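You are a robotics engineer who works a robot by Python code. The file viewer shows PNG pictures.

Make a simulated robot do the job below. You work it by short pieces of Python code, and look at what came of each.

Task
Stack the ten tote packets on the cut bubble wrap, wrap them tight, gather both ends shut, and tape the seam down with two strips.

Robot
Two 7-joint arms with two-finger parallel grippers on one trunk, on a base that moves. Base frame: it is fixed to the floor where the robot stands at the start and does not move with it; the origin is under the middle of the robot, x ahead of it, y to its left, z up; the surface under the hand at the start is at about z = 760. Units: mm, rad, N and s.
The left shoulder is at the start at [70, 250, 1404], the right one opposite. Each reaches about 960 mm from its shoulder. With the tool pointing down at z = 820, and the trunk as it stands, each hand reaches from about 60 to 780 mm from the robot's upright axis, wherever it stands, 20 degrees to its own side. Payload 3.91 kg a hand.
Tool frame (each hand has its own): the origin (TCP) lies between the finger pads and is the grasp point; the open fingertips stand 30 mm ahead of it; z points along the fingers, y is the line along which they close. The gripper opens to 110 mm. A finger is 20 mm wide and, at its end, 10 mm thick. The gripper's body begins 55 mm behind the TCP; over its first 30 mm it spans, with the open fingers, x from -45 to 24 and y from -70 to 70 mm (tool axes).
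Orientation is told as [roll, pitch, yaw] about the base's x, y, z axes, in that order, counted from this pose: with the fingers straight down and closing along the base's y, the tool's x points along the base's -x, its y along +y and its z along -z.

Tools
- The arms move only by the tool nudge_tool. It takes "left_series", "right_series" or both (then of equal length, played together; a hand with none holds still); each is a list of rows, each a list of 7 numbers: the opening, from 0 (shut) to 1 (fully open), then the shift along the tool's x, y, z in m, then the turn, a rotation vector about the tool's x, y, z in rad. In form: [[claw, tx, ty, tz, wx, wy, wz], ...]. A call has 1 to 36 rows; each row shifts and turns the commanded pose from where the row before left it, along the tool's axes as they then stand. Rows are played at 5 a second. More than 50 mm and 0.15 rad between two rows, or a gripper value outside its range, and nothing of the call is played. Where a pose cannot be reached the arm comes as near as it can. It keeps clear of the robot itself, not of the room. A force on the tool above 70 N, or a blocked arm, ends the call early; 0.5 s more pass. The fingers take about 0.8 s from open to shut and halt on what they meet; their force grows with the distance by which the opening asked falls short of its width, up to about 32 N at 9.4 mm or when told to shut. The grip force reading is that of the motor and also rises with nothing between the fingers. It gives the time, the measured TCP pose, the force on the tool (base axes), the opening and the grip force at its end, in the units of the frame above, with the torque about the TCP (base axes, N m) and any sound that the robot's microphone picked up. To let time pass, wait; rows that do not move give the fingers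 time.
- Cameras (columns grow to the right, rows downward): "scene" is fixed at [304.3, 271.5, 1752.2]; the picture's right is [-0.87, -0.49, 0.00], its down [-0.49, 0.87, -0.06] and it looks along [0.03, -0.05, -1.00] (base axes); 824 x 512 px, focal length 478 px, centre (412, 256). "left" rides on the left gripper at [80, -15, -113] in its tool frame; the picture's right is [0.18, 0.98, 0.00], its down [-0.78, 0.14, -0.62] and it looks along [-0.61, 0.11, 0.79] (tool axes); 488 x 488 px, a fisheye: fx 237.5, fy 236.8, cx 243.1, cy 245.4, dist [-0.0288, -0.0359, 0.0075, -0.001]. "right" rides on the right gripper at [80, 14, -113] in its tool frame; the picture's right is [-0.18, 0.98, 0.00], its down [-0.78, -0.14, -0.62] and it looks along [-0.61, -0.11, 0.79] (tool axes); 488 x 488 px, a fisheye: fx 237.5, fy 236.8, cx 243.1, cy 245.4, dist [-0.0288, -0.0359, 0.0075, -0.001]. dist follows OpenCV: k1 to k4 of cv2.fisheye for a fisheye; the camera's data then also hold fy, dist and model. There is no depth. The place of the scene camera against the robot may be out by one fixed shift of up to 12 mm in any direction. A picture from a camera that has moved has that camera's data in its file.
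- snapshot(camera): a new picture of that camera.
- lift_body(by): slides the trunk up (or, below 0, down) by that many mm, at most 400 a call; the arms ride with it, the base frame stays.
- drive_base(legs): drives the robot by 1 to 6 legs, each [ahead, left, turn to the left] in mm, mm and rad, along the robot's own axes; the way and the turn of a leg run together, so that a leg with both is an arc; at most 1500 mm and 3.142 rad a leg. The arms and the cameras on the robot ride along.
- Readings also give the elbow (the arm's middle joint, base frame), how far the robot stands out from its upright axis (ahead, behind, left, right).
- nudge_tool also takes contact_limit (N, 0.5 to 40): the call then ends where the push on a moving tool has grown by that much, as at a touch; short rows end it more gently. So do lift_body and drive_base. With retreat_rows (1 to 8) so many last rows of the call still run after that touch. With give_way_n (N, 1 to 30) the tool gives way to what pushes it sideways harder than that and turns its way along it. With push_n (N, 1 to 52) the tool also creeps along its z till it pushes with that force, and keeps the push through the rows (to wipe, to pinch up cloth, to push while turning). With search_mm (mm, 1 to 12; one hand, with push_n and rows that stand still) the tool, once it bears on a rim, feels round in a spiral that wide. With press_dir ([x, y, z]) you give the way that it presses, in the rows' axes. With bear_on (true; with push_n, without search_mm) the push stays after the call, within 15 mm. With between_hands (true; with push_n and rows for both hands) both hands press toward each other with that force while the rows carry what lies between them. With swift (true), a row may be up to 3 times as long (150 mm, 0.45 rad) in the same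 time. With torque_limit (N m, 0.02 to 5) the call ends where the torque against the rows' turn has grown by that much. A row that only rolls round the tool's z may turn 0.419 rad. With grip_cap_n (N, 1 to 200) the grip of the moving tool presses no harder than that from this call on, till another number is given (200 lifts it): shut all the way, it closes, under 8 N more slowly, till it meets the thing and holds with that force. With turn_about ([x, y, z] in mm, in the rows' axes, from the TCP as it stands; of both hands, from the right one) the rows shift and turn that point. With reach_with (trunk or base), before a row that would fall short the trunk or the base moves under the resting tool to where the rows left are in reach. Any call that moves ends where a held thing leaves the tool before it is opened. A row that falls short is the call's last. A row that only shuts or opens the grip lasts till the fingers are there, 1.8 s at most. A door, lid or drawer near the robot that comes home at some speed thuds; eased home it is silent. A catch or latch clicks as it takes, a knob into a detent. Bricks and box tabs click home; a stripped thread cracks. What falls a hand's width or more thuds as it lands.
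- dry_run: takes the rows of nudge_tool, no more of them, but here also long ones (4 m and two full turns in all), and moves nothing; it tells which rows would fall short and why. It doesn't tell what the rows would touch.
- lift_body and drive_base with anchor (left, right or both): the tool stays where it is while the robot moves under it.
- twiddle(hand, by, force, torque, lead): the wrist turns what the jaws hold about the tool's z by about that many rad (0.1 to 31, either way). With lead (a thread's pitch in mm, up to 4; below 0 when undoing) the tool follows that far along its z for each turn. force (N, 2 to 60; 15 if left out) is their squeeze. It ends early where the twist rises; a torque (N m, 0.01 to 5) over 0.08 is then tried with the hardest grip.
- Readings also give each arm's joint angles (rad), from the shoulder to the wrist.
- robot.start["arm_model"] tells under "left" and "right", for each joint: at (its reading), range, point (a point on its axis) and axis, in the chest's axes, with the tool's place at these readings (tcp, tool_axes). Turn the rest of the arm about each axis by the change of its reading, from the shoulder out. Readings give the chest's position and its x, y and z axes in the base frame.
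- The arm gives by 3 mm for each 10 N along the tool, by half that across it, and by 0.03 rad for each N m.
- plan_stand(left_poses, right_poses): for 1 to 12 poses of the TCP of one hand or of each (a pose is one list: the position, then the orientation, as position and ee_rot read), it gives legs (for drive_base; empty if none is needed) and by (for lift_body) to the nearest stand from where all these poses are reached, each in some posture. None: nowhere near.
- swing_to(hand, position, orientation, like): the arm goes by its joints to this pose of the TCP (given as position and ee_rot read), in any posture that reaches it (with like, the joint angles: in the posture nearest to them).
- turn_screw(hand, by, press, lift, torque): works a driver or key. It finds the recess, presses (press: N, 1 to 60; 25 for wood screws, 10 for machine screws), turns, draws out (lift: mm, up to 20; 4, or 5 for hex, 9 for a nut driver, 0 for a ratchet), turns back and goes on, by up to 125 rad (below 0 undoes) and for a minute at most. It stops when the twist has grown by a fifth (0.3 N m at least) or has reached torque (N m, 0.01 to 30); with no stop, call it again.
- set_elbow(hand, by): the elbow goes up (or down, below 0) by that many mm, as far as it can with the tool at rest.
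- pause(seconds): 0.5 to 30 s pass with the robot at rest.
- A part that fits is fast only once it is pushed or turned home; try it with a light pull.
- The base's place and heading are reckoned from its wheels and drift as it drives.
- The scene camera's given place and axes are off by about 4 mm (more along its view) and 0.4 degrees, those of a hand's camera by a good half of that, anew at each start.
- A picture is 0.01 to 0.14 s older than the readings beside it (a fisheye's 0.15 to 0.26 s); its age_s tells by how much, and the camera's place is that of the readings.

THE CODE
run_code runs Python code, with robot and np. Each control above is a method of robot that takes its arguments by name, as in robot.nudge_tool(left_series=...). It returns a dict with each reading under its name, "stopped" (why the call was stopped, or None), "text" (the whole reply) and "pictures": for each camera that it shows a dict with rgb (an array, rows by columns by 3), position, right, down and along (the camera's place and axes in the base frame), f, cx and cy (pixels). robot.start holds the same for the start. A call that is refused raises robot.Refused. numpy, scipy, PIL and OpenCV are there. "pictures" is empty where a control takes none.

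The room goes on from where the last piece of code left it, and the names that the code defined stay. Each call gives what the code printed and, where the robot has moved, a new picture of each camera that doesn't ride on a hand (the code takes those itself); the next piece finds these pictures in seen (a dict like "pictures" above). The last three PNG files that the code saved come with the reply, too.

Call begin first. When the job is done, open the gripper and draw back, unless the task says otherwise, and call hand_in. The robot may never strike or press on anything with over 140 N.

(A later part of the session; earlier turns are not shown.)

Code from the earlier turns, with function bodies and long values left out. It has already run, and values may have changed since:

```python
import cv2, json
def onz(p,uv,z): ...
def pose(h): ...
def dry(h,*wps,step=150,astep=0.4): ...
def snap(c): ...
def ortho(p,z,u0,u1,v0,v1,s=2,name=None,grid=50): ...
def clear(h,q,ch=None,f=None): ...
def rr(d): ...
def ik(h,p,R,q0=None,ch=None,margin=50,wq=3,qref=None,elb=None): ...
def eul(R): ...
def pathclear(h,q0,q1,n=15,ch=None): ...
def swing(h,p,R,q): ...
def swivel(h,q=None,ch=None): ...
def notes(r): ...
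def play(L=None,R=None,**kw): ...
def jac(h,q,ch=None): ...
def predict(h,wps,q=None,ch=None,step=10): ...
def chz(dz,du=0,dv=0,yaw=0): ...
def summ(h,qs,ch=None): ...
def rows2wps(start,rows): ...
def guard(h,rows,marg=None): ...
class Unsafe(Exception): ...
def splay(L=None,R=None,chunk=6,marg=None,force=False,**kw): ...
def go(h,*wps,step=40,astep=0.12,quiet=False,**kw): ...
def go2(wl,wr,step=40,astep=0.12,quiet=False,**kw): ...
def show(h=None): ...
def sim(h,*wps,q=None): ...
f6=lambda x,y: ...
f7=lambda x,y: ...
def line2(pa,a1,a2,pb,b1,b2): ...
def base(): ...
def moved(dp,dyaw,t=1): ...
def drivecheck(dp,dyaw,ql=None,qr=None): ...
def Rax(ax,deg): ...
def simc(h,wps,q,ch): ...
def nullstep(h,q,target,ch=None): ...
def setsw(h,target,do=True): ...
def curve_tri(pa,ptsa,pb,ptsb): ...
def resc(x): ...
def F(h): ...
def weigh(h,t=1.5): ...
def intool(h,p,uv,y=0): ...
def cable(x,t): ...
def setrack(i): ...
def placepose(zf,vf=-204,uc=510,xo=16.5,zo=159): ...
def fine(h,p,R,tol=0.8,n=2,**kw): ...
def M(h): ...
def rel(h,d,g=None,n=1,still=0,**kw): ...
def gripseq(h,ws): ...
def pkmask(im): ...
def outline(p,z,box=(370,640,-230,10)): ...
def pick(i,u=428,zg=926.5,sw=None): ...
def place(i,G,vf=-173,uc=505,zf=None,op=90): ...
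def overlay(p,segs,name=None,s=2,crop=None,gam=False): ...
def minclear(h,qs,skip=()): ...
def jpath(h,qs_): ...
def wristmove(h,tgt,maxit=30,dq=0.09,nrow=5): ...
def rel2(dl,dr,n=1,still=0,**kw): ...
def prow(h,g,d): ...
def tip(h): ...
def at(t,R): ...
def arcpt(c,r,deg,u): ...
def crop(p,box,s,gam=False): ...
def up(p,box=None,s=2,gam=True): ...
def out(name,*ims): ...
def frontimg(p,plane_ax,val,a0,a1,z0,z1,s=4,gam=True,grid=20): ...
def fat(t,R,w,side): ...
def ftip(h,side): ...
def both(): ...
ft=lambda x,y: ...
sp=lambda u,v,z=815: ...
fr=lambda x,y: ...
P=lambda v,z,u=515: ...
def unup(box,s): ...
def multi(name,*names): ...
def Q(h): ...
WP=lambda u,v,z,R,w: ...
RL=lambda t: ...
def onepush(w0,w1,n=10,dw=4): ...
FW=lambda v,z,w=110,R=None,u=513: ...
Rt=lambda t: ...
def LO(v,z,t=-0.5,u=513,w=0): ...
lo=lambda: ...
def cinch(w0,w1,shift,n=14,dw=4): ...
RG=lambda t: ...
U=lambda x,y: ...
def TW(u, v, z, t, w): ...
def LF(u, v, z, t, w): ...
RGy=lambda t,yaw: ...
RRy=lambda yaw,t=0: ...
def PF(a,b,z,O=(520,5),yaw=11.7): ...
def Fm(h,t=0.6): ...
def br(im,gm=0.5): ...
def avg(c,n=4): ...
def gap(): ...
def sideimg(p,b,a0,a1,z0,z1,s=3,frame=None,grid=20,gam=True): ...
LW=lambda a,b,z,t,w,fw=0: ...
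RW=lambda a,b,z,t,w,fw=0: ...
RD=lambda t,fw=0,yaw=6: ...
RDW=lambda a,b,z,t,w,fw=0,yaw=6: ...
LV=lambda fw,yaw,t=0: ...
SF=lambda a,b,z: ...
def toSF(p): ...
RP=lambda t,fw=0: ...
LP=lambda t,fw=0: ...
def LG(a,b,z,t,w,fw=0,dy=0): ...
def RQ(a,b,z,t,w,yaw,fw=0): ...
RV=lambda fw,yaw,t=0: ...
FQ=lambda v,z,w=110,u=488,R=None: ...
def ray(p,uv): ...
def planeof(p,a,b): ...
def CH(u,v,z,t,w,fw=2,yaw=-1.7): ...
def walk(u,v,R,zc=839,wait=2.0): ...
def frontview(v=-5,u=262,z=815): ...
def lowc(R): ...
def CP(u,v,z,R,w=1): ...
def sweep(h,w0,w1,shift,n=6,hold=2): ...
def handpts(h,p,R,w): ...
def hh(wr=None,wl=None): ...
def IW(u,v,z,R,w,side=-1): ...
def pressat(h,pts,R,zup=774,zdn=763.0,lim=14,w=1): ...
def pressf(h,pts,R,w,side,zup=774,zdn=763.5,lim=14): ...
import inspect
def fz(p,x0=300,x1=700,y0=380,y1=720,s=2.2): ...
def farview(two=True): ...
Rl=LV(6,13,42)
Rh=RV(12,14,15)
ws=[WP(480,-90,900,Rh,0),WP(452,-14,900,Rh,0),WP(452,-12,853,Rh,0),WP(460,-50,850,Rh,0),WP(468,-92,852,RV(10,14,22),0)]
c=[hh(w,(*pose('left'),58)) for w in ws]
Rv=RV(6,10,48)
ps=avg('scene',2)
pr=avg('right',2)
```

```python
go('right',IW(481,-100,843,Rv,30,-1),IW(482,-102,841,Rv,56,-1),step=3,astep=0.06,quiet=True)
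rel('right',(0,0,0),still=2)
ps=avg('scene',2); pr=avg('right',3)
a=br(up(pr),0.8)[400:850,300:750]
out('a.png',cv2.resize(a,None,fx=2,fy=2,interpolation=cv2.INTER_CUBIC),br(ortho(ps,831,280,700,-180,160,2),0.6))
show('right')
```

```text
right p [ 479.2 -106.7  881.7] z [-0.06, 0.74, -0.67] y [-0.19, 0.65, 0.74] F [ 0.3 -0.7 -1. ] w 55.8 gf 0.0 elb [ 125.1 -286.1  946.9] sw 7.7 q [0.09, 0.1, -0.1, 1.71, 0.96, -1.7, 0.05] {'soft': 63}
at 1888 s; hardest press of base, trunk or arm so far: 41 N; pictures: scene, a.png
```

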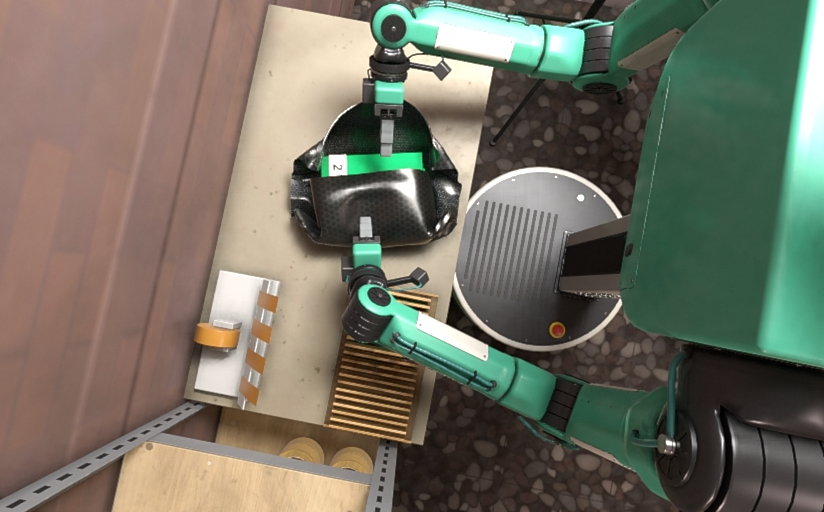

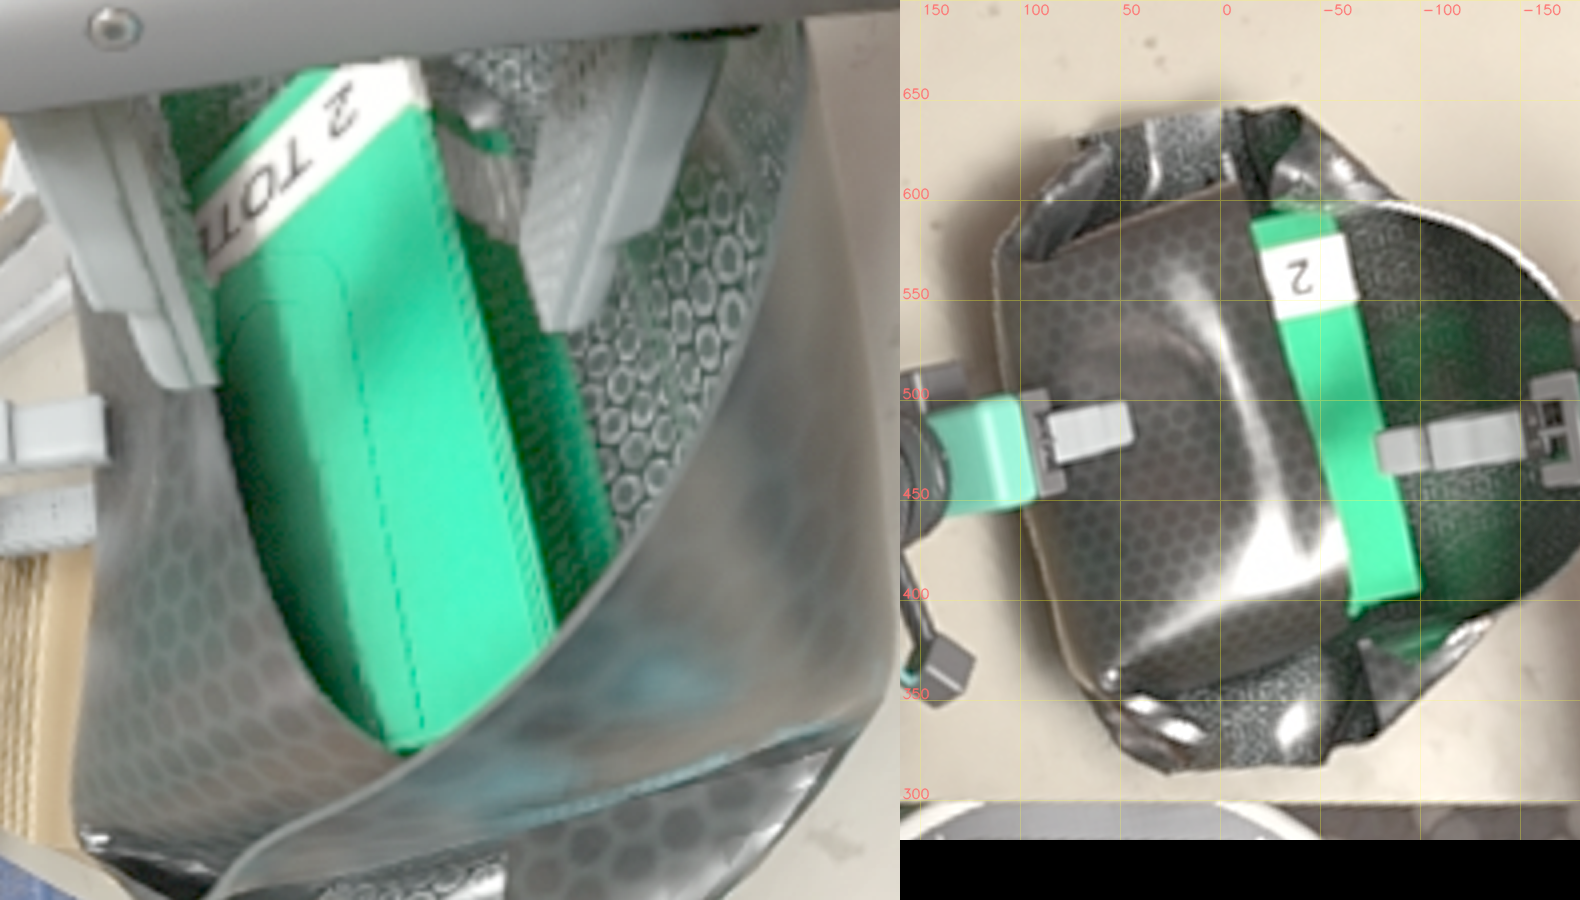

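```python
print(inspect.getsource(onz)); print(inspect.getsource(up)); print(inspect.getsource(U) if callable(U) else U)
def Z(x,y): return U(300+x/2,400+y/2)
for nm,pts,z in [('top edge',[(418,105),(470,330),(540,635)],831),('top lower edge',[(432,115),(490,330),(558,622)],824.3),('bottom edge',[(572,350),(600,470),(620,540)],763.3)]:
    print(nm,[np.round(onz(pr,Z(*q),z),1).tolist() for q in pts])
print(pr['position'])
```

```text
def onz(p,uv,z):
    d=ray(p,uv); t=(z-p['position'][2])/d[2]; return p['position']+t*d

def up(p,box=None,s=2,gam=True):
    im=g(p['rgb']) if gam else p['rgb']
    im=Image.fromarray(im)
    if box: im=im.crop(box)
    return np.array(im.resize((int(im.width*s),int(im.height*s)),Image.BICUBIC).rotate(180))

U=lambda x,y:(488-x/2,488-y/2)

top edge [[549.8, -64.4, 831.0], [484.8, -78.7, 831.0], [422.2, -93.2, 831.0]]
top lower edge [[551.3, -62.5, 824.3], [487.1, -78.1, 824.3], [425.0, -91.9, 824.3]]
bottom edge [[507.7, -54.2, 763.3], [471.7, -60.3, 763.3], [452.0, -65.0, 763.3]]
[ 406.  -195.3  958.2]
at 1888 s; hardest press of base, trunk or arm so far: 41 N; pictures: none, as the robot has not moved
```

```python
Ru=RV(6,12.5,1)
n=np.array([-0.216,0.976,0])
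pf=np.array([499.5,-66.0,816])
ws=[WP(484,-102,842,Rv,0),WP(504,-100,840,RV(6,12,22),0),WP(*(pf-32*n+[0,0,14]),Ru,0),WP(*(pf-30*n),Ru,0),WP(*pf,Ru,0)]
c=[hh(w,(*pose('left'),58)) for w in ws]; print(c); sim('right',*ws); dry('right',*ws)
assert min(c)>15
go('right',IW(482,-102,841,Rv,28,-1),ws[0],step=5,quiet=True); gripseq('right',[0,0])
go('right',*ws[1:4],step=8,astep=0.08,quiet=True)
go('right',WP(*(pf-8*n),Ru,0),step=3,quiet=True)
ps=avg('scene',2); pr=avg('right',3)
a=br(up(pr),0.8)[400:850,250:700]
out('a.png',cv2.resize(a,None,fx=2,fy=2,interpolation=cv2.INTER_CUBIC),br(ortho(ps,831,280,700,-180,160,2),0.6))
show('right'); print(tip('right'))
```

```text
[137, 135, 102, 92, 69]
right {'soft': 60, 'soft2': 90, 'cable': 105} lim [1.24, 0.48, 2.0, 0.76, 1.89, 0.24, 2.63] q [0.23, 0.08, -0.56, 1.69, 0.17, -1.74, 0.37] elb [ 175.8 -273.9  954.9] 13.1
every row is in reach
right p [498.4 -75.2 845.2] z [0.09, 0.04, -0.99] y [-0.22, 0.98, 0.01] F [-0.5 -1.5 -0.2] w 0.0 gf 25.2 elb [ 173.2 -279.   953.7] sw 13.5 q [0.22, 0.09, -0.55, 1.71, 0.18, -1.74, 0.36] {'soft': 71}
[501.2 -74.1 815.4]
at 1896 s; hardest press of base, trunk or arm so far: 41 N; pictures: scene, a.png
```

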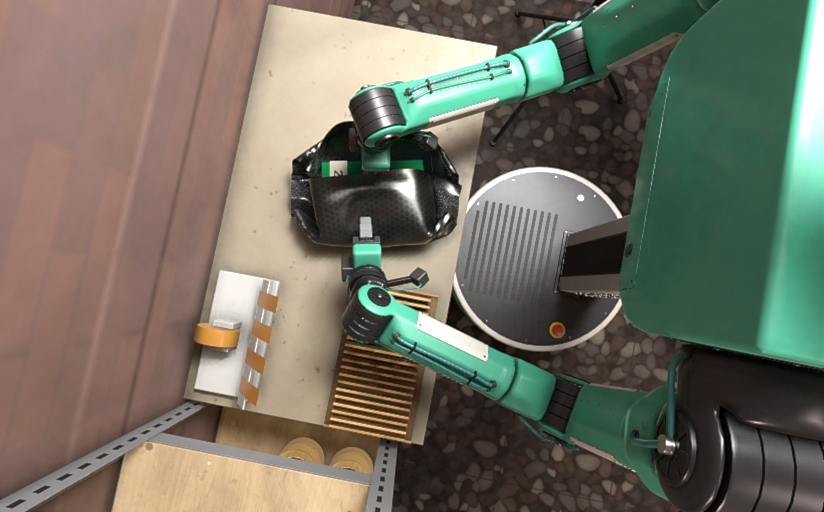

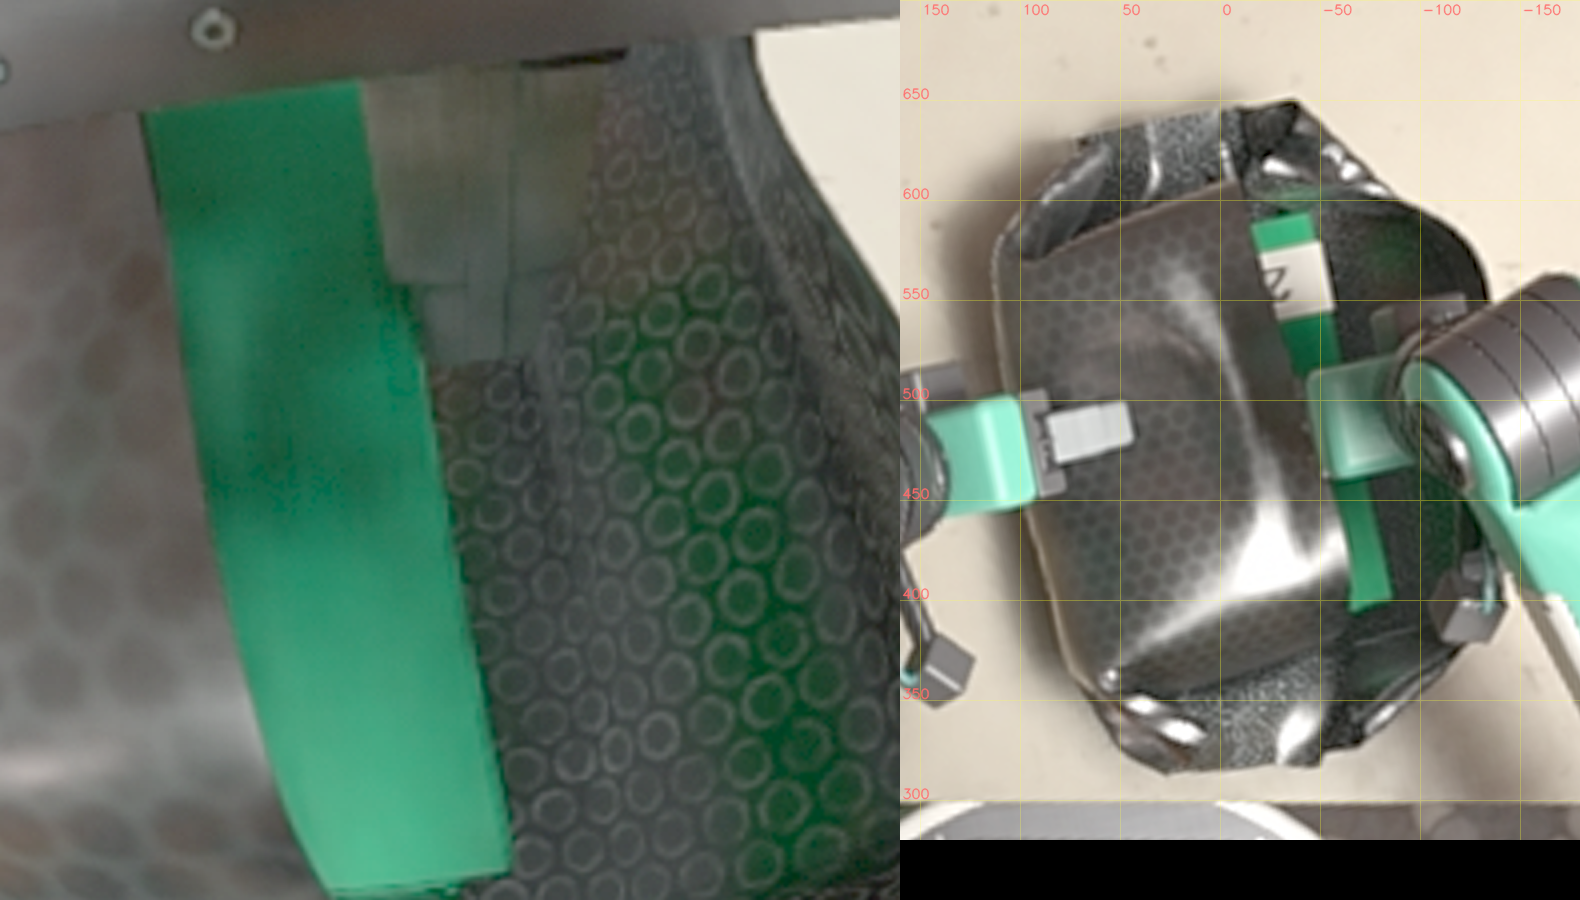

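```python
go('right',WP(*(pf-0.5*n),Ru,0),step=2,quiet=True)
print(tip('right'),F('right'))
go('right',WP(*(pf-25*n+[0,0,5]),Ru,0),WP(490,-100,840,RV(6,12,22),0),WP(484,-102,842,Rv,0),step=8,astep=0.08,quiet=True)
go('right',IW(481,-100,843,Rv,30,-1),IW(482,-102,841,Rv,56,-1),step=4,astep=0.06,quiet=True)
rel('right',(0,0,0),still=2)
ps=avg('scene',2); pr=avg('right',3)
a=br(up(pr),0.8)[400:850,300:750]
out('a.png',cv2.resize(a,None,fx=2,fy=2,interpolation=cv2.INTER_CUBIC),br(ortho(ps,831,280,700,-180,160,2),0.6))
```

```text
[499.2 -66.1 816.7] [-0.4 -0.8  0.1]
at 1905 s; hardest press of base, trunk or arm so far: 41 N; pictures: scene, a.png
```

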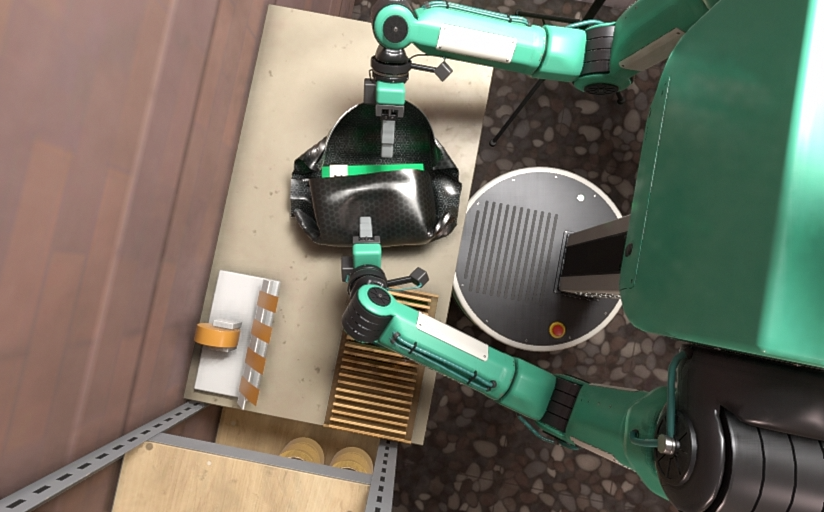

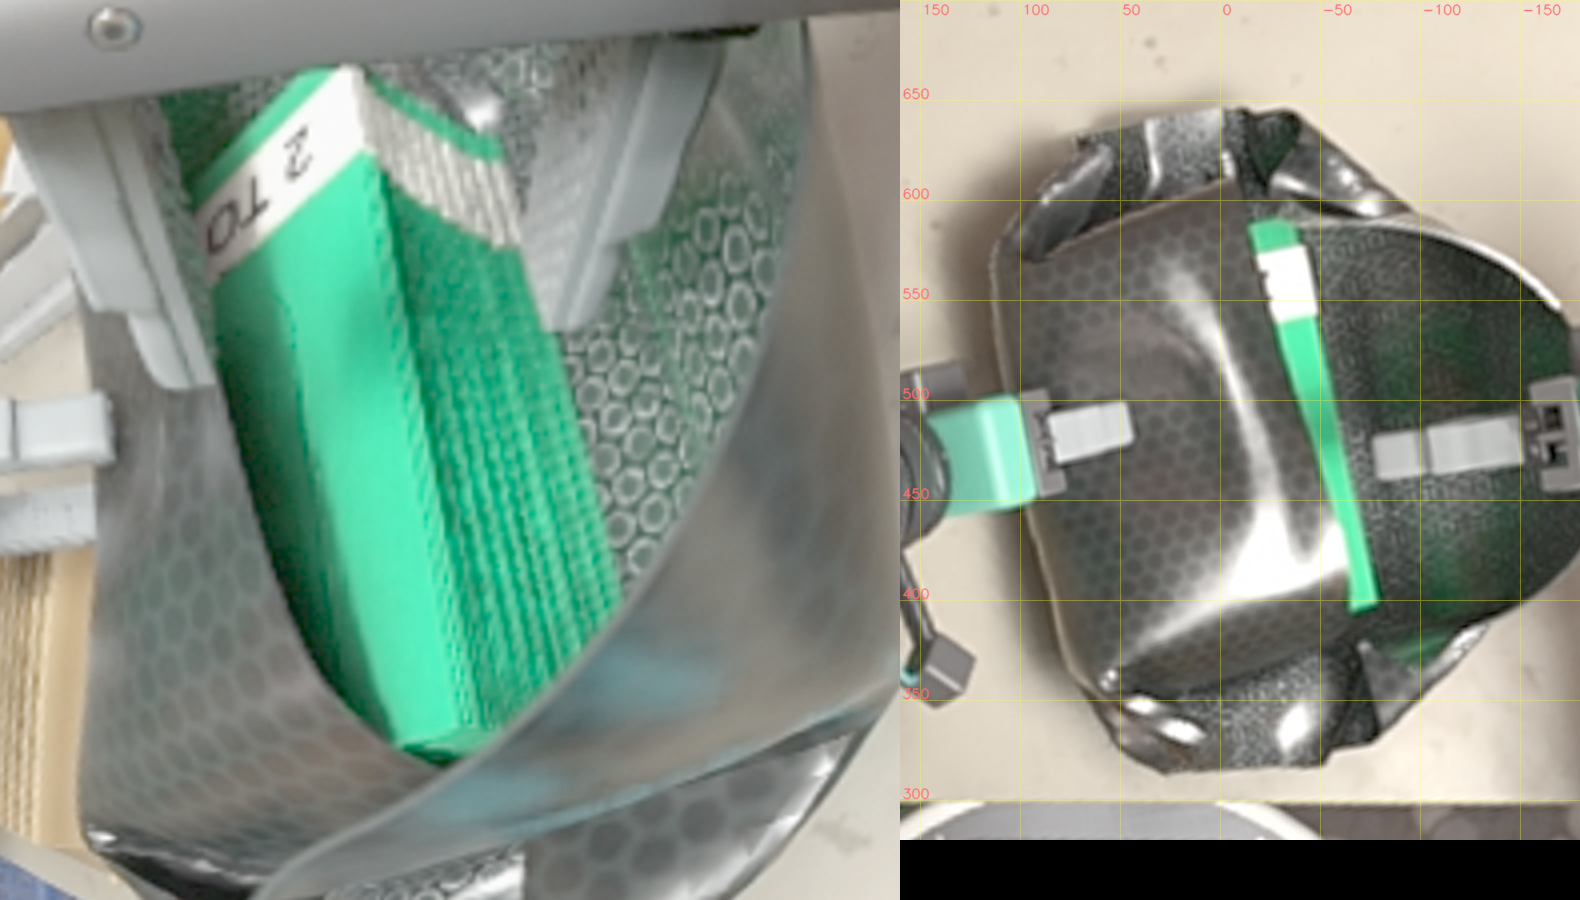

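```python
go('left',IW(490,112,800,Rl,60,1),IW(500,108,800,Rl,60,1),IW(502,92,800,Rl,60,1),step=4,quiet=True)
print(ftip('left',1),ftip('left',-1),F('left'))
ps=avg('scene',2); pl=snap('left'); pr=snap('right')
out('a.png',br(up(pl),0.7)[300:950,100:950],br(up(pr),0.7)[300:950,100:900])
out('b.png',br(ortho(ps,835,280,700,-180,160,2),0.6))
```

```text
[501.2  93.6 800.7] [507.2  49.1 840.9] [0.2 0.3 0.6]
at 1908 s; hardest press of base, trunk or arm so far: 41 N; pictures: scene, a.png, b.png
```

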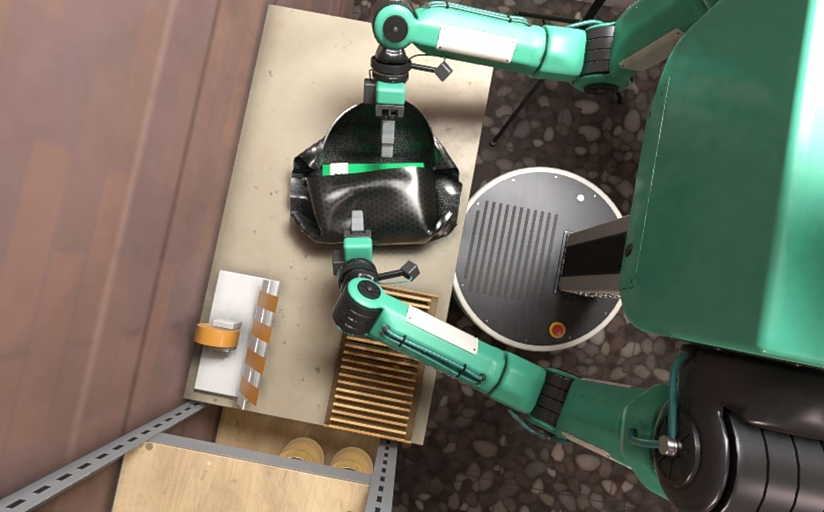

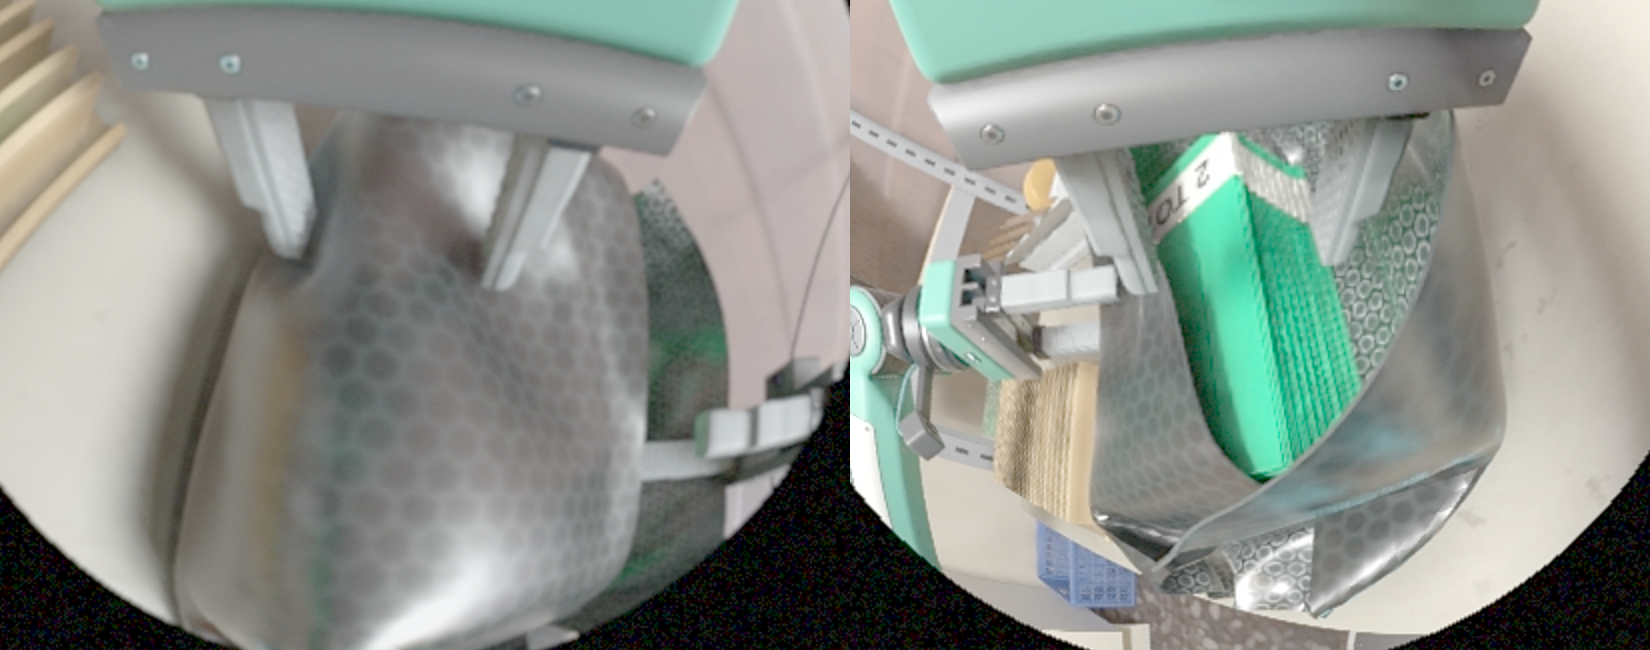

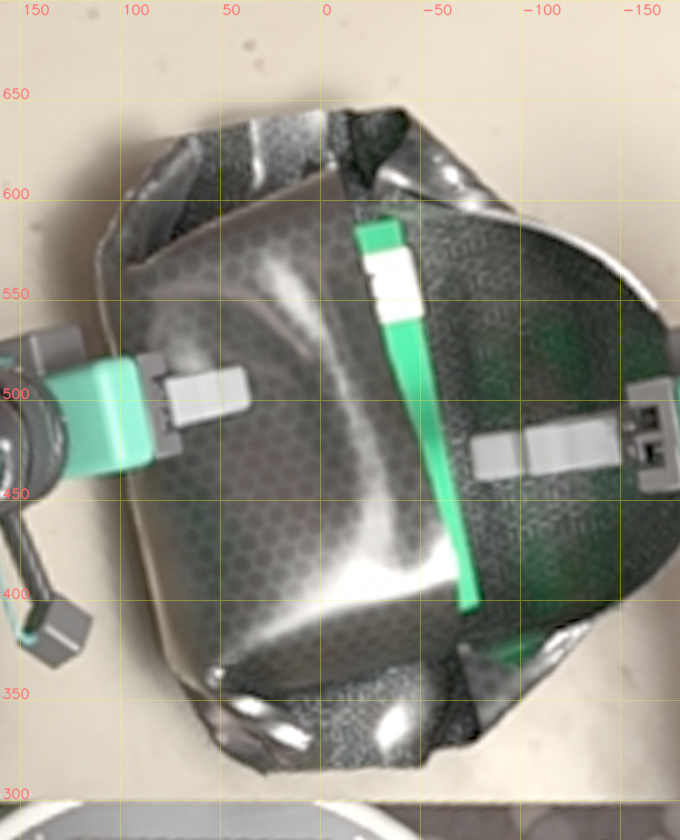

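```python
Rq=RV(4,14,52)
ws=[WP(505,-70,870,Rq,40),WP(520,-40,868,Rq,40),WP(514,-6,857,Rq,40)]
c=[hh(w,(*pose('left'),60)) for w in ws]; print(c); sim('right',*ws)
assert min(c)>12
go('right',*ws[:2],step=8,astep=0.06,quiet=True)
pr0=snap('right')
go('right',ws[2],step=5,quiet=True)
pr=snap('right'); pl=snap('left')
print(ftip('right',1),ftip('right',-1),F('right'))
out('a.png',br(up(pr0),0.7)[350:850,150:750],br(up(pr),0.7)[350:850,150:750],br(up(pl),0.7)[350:850,350:976])
```

```text
[99, 75, 41]
right {'soft': 62, 'soft2': 89, 'cable': 109} lim [1.24, 0.39, 2.38, 0.79, 1.84, 0.26, 2.95] q [0.25, -0.01, -0.18, 1.48, 0.95, -1.66, 0.03] elb [ 184.2 -244.2  957.2] 2.6
[509.7   5.5 873.2] [517.9 -17.5 841.9] [ 0.3 -0.2  2.5]
at 1914 s; hardest press of base, trunk or arm so far: 41 N; pictures: scene, a.png
```

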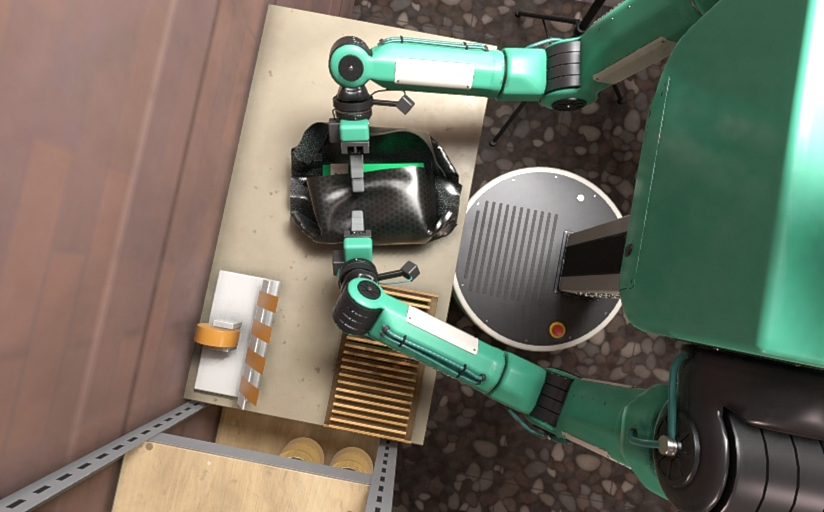

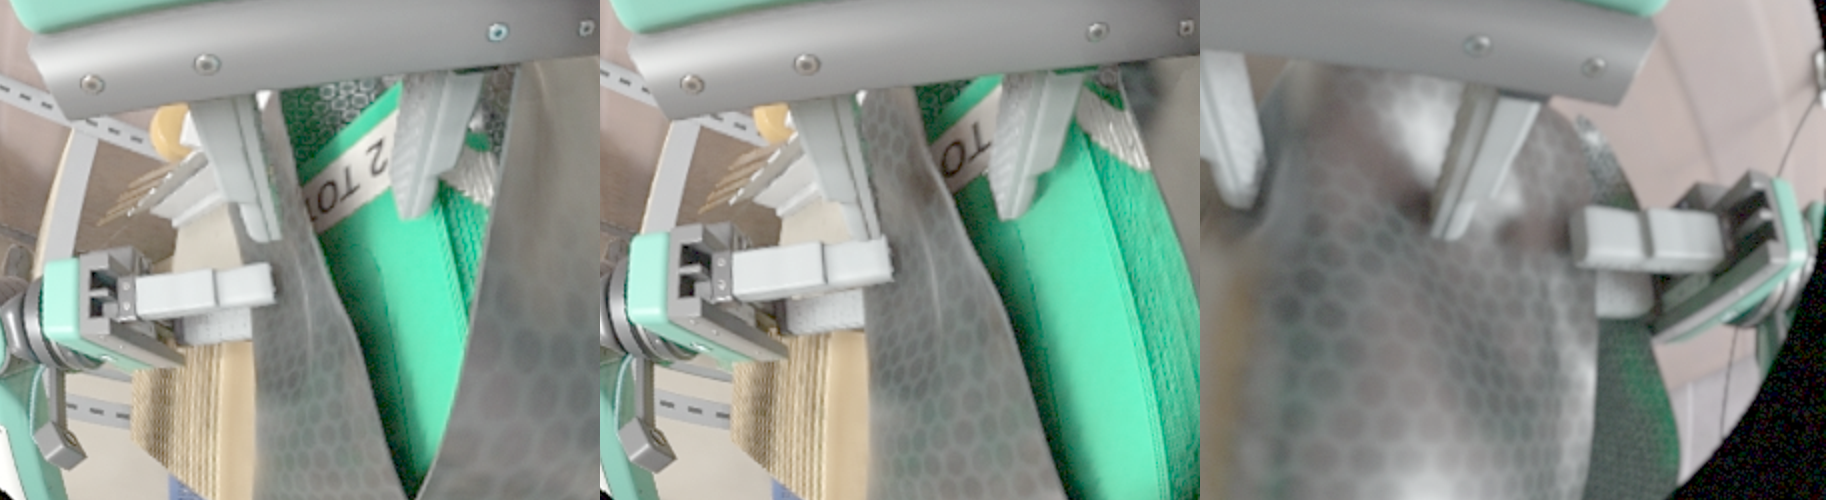

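```python
rel('right',(0,0,3),n=1)
gripseq('right',[0,0,0])
show('right')
go('right',WP(521,-30,852,Rq,0),step=4,quiet=True)
print(tip('right'),F('right'),F('left'))
ps=avg('scene',2); pl=snap('left'); pr=snap('right')
out('a.png',br(up(pl),0.7)[300:950,100:950],br(up(pr),0.7)[300:950,100:900])
out('b.png',br(ortho(ps,835,280,700,-180,160,2),0.6))
```

```text
right p [518.1 -30.  877.5] z [-0.15, 0.78, -0.61] y [-0.2, 0.58, 0.79] F [-0.3 -0.1  0. ] w 3.1 gf 31.8 elb [ 182.8 -242.6  956.7] sw 2.2 q [0.23, -0.01, -0.18, 1.5, 0.95, -1.67, 0.03] {'soft': 72}
[521.3 -28.2 852.5] [-0.3  0.1 -0.5] [ 1.1 -0.2 -0.4]
at 1918 s; hardest press of base, trunk or arm so far: 41 N; pictures: scene, a.png, b.png
```

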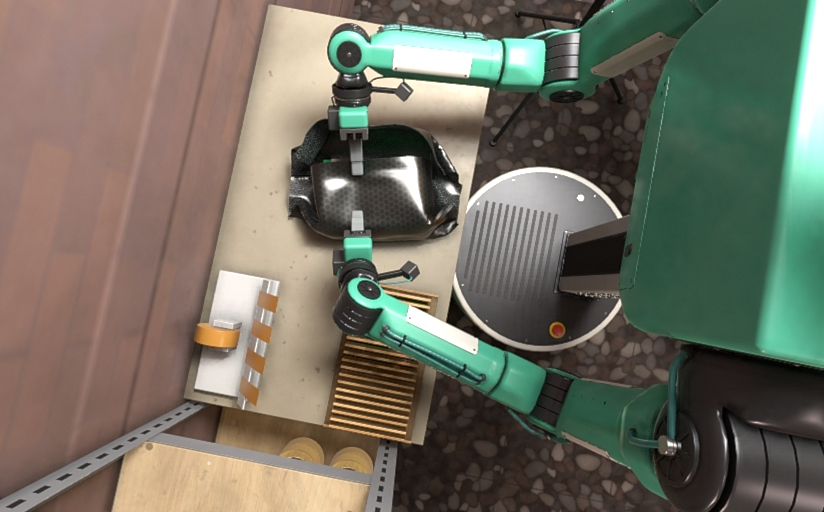

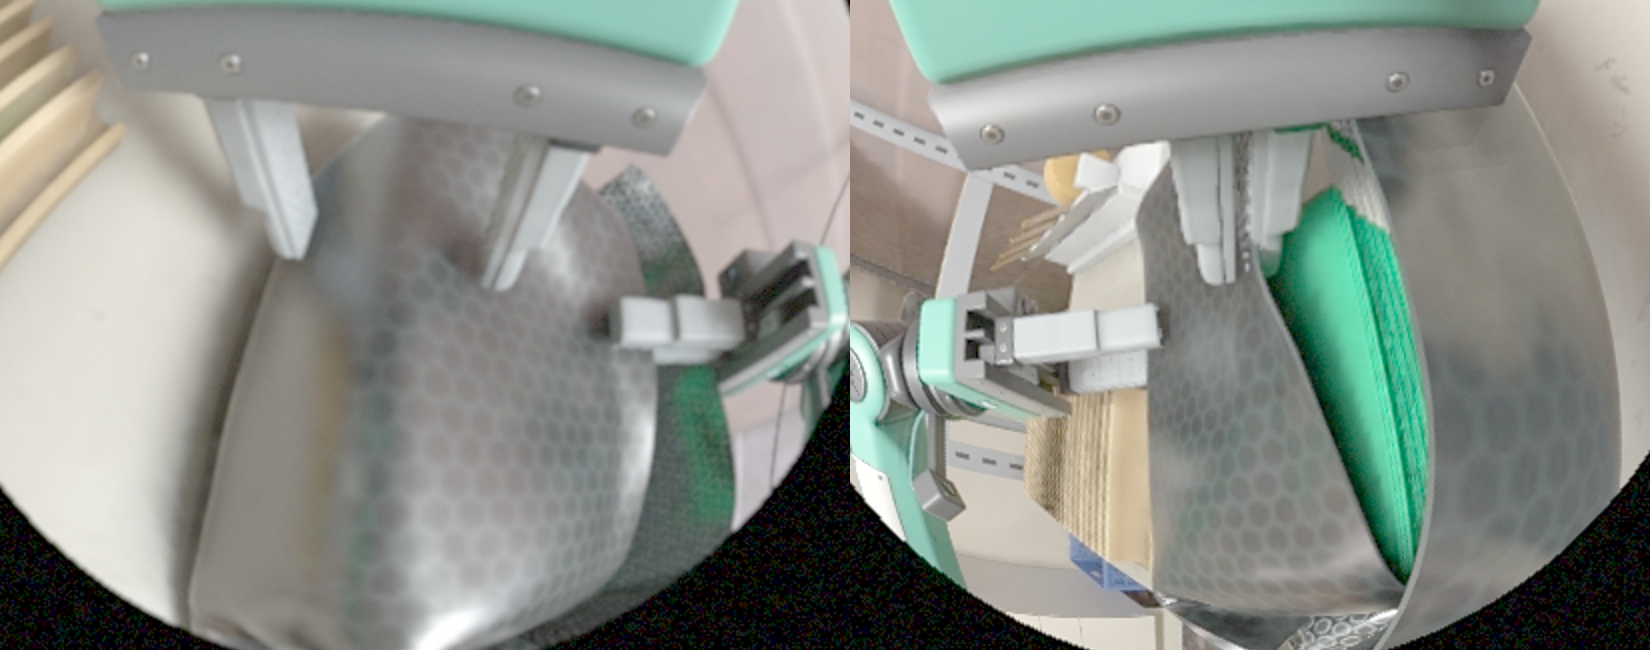

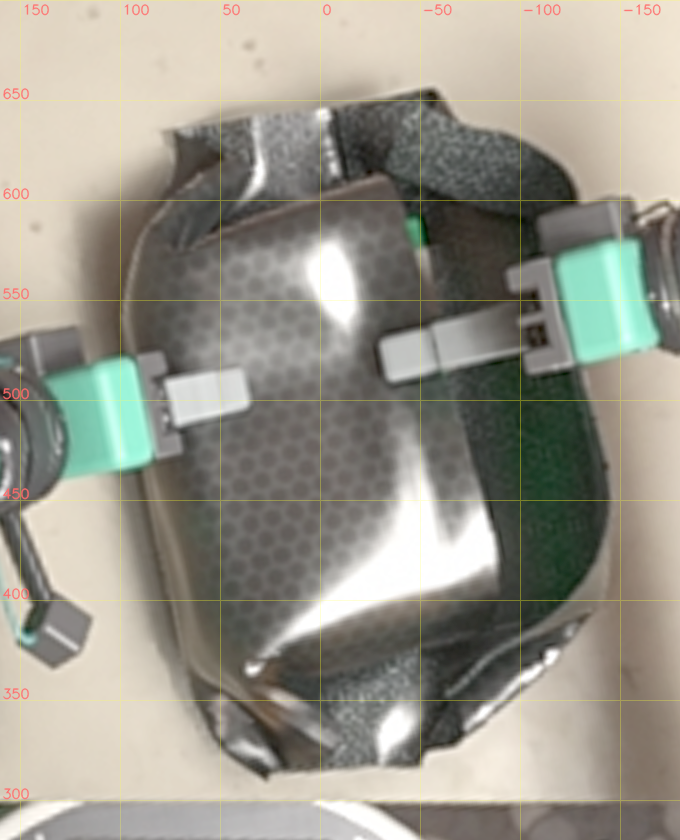

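```python
go('right',WP(519,-19,850,Rq,0),step=3,quiet=True)
go('left',IW(502,89,798,Rl,60,1),step=2,quiet=True)
print(ftip('left',1),ftip('left',-1),F('left'))
gripseq('right',[14,14])
go('right',WP(522,-50,860,Rq,14),step=6,quiet=True)
go('right',IW(495,-100,845,Rv,30,-1),IW(482,-102,841,Rv,56,-1),step=7,astep=0.06,quiet=True)
rel('right',(0,0,0),still=2)
ps=avg('scene',2); pr=avg('right',3)
a=br(up(pr),0.8)[400:850,300:750]
out('a.png',cv2.resize(a,None,fx=2,fy=2,interpolation=cv2.INTER_CUBIC),br(ortho(ps,831,280,700,-180,160,2),0.6))
```

```text
[502.9  88.8 797.7] [508.6  44.2 838.2] [-0.5  1.   1.3]
at 1926 s; hardest press of base, trunk or arm so far: 41 N; pictures: scene, a.png
```

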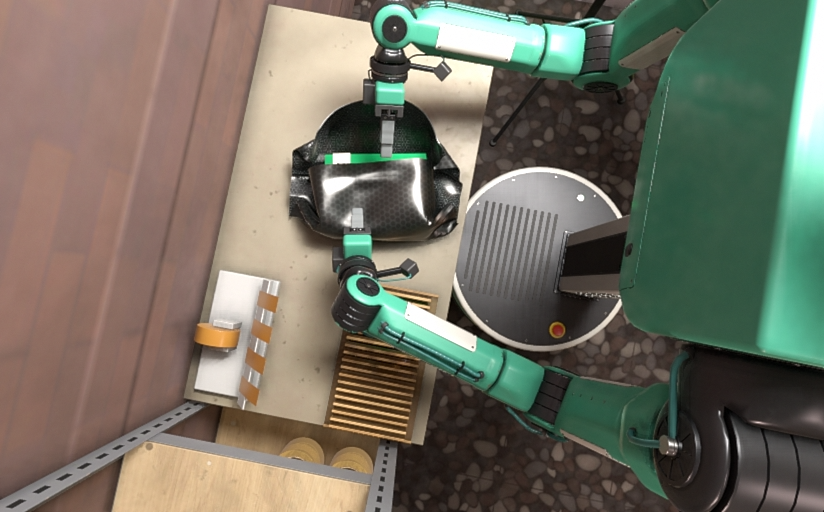

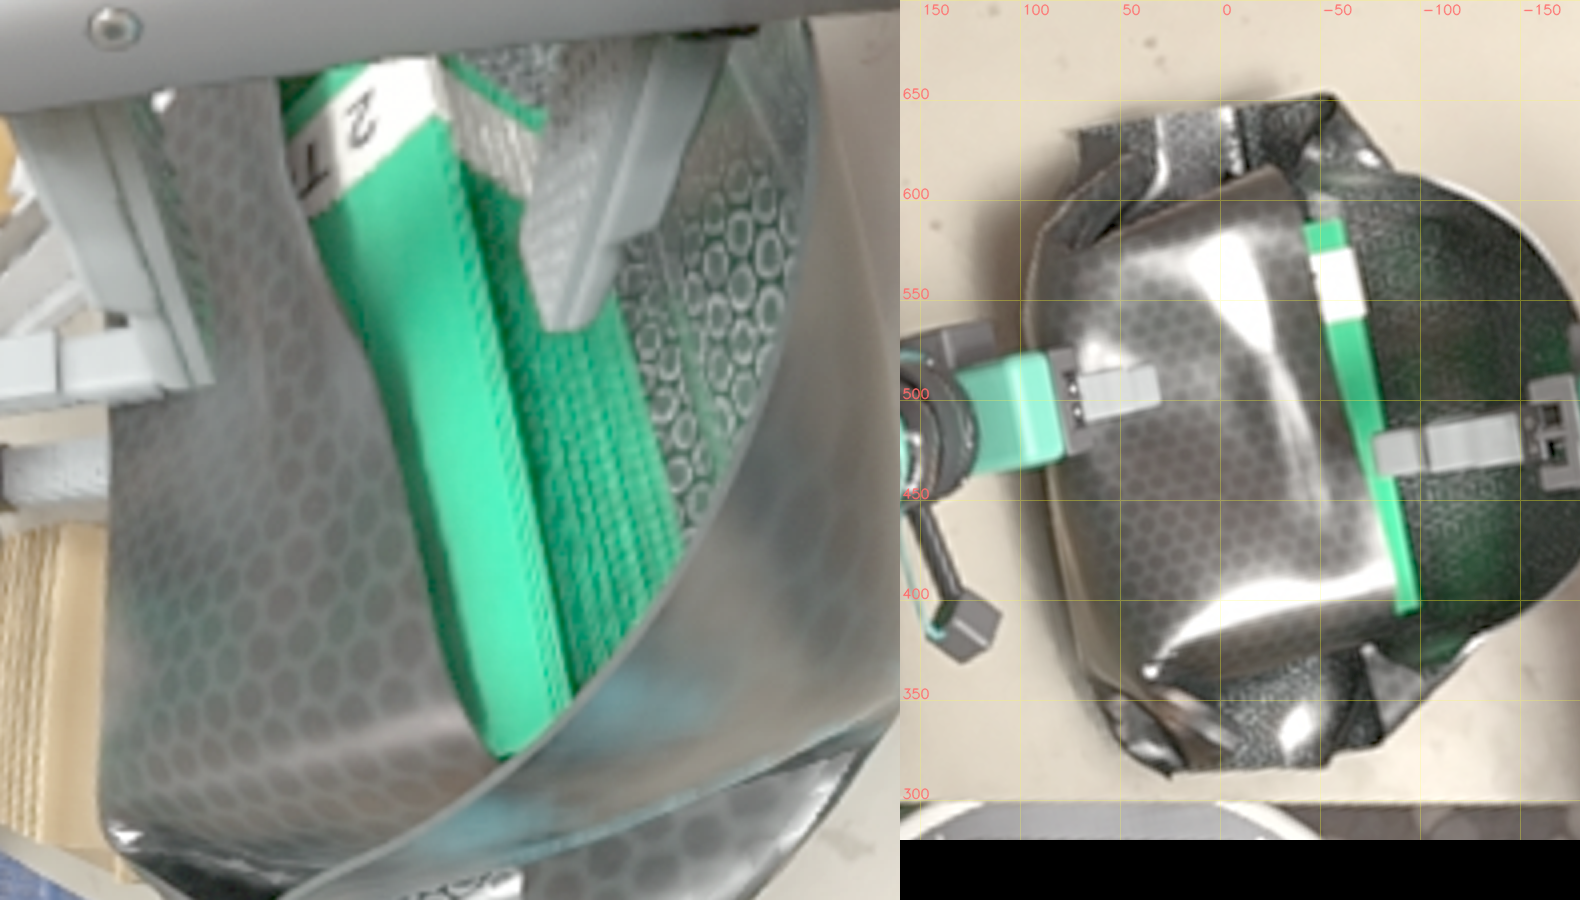

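```python
rel('left',(0,2,4),n=1,still=1)
ps=avg('scene',2); pr=avg('right',3)
a=br(up(pr),0.8)[400:850,300:750]
out('a.png',cv2.resize(a,None,fx=2,fy=2,interpolation=cv2.INTER_CUBIC),br(ortho(ps,831,280,700,-180,160,2),0.6))
for nm,pts,z in [('top edge',[(440,120),(495,330),(560,700)],831),('bottom edge',[(615,300),(650,430),(680,550)],763.3)]:
    print(nm,[np.round(onz(pr,Z(*q),z),1).tolist() for q in pts])
print(F('left'))
```

```text
top edge [[544.0, -65.6, 831.0], [483.7, -80.2, 831.0], [409.9, -93.2, 831.0]]
bottom edge [[518.9, -64.5, 763.3], [479.2, -71.5, 763.3], [446.5, -77.4, 763.3]]
[ 0.3 -0.1 -0.8]
at 1927 s; hardest press of base, trunk or arm so far: 41 N; pictures: scene, a.png
```

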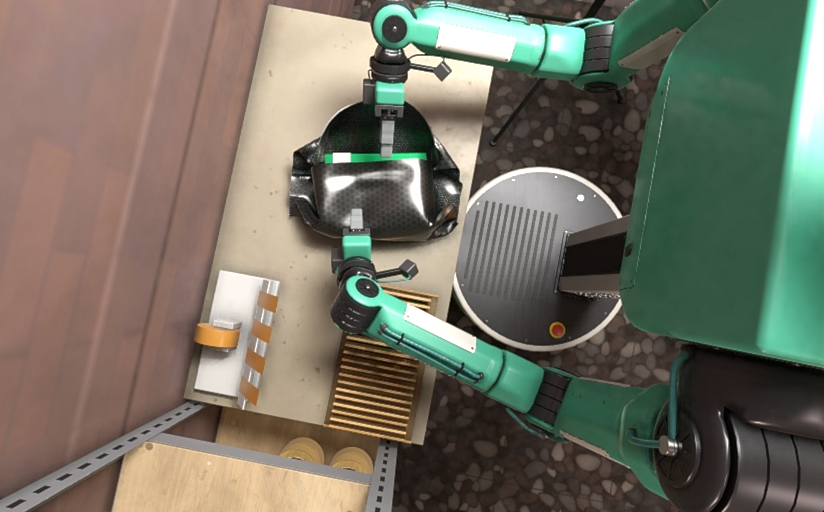

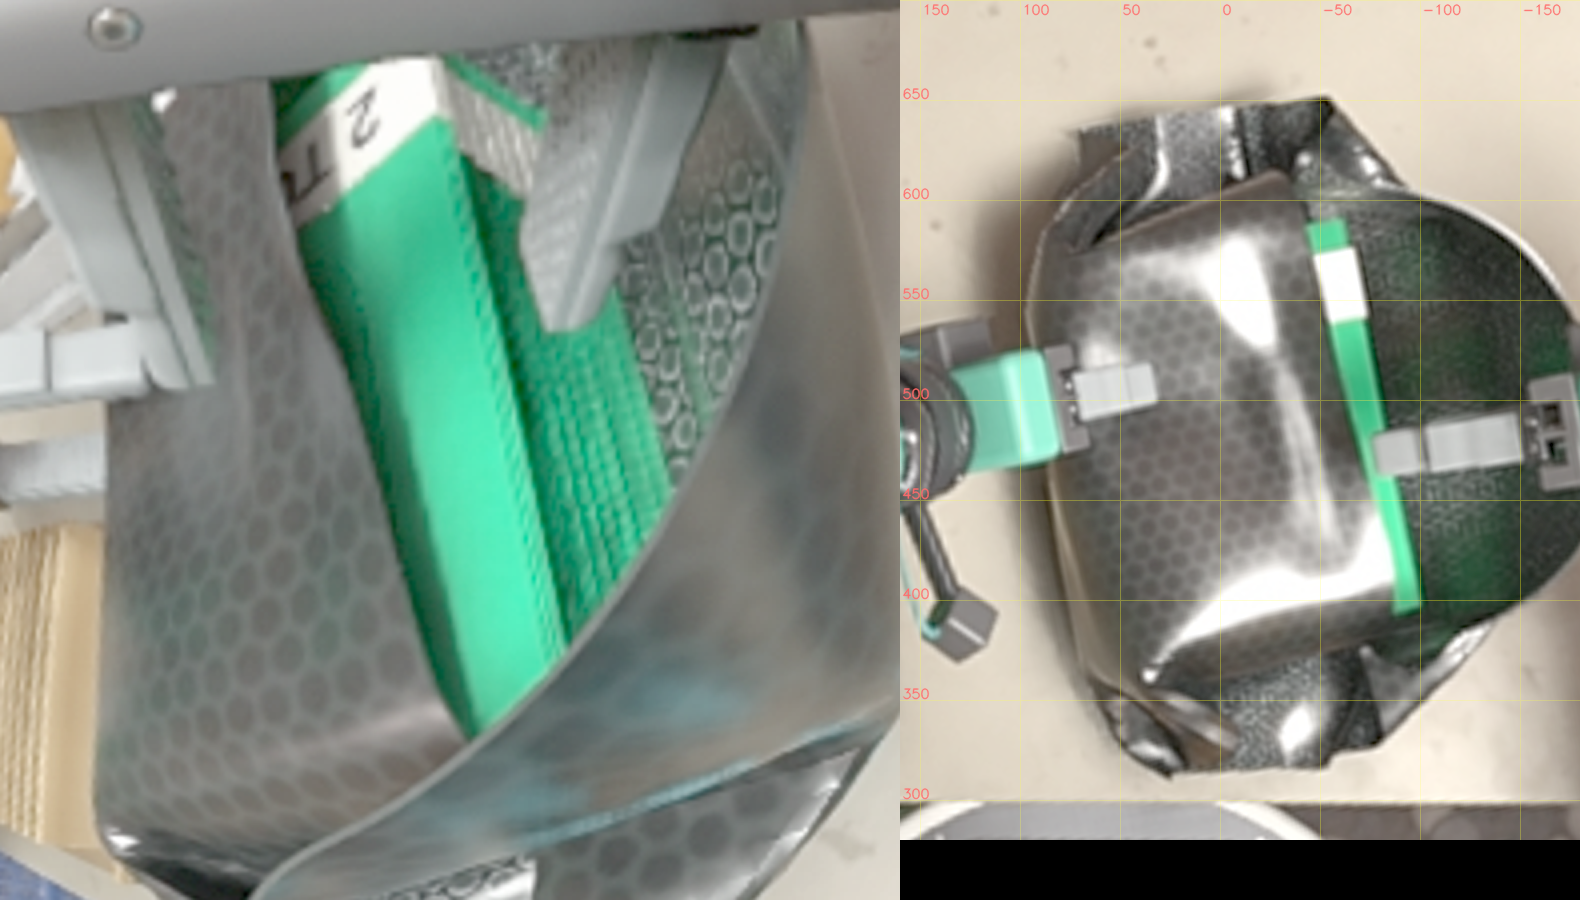

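```python
Ru=RV(6,11,3)
n=np.array([-0.19,0.982,0])
pf=np.array([496,-78.8,792])
ws=[WP(484,-104,842,Rv,0),WP(502,-108,838,RV(6,12,22),0),WP(*(pf-30*n+[0,0,28]),Ru,0),WP(*(pf-24*n),Ru,0),WP(*pf,Ru,0)]
c=[hh(w,(*pose('left'),60)) for w in ws]; print(c); sim('right',*ws); dry('right',*ws)
assert min(c)>15
go('right',IW(482,-104,841,Rv,28,-1),ws[0],step=5,quiet=True); gripseq('right',[0,0])
go('right',*ws[1:4],step=8,astep=0.08,quiet=True)
go('right',ws[4],step=2.5,quiet=True)
print(tip('right'),F('right'))
go('right',WP(*(pf-22*n+[0,0,5]),Ru,0),WP(492,-108,838,RV(6,12,22),0),WP(484,-108,842,Rv,0),step=8,astep=0.08,quiet=True)
go('right',IW(481,-108,843,Rv,30,-1),IW(482,-112,841,Rv,56,-1),step=4,astep=0.06,quiet=True)
rel('right',(0,0,0),still=2)
ps=avg('scene',2); pr=avg('right',3)
a=br(up(pr),0.8)[400:850,300:750]
out('a.png',cv2.resize(a,None,fx=2,fy=2,interpolation=cv2.INTER_CUBIC),br(ortho(ps,831,280,700,-180,160,2),0.6))
```

```text
[129, 129, 99, 78, 58]
right {'soft': 57, 'soft2': 90, 'cable': 103} lim [1.24, 0.51, 2.03, 0.76, 1.88, 0.27, 2.64] q [0.19, 0.11, -0.53, 1.67, 0.21, -1.67, 0.36] elb [ 162.4 -283.5  951.7] 13.6
every row is in reach
[495.7 -77.1 791. ] [-0.3 -0.7 -0.5]
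at 1944 s; hardest press of base, trunk or arm so far: 41 N; pictures: scene, a.png
```

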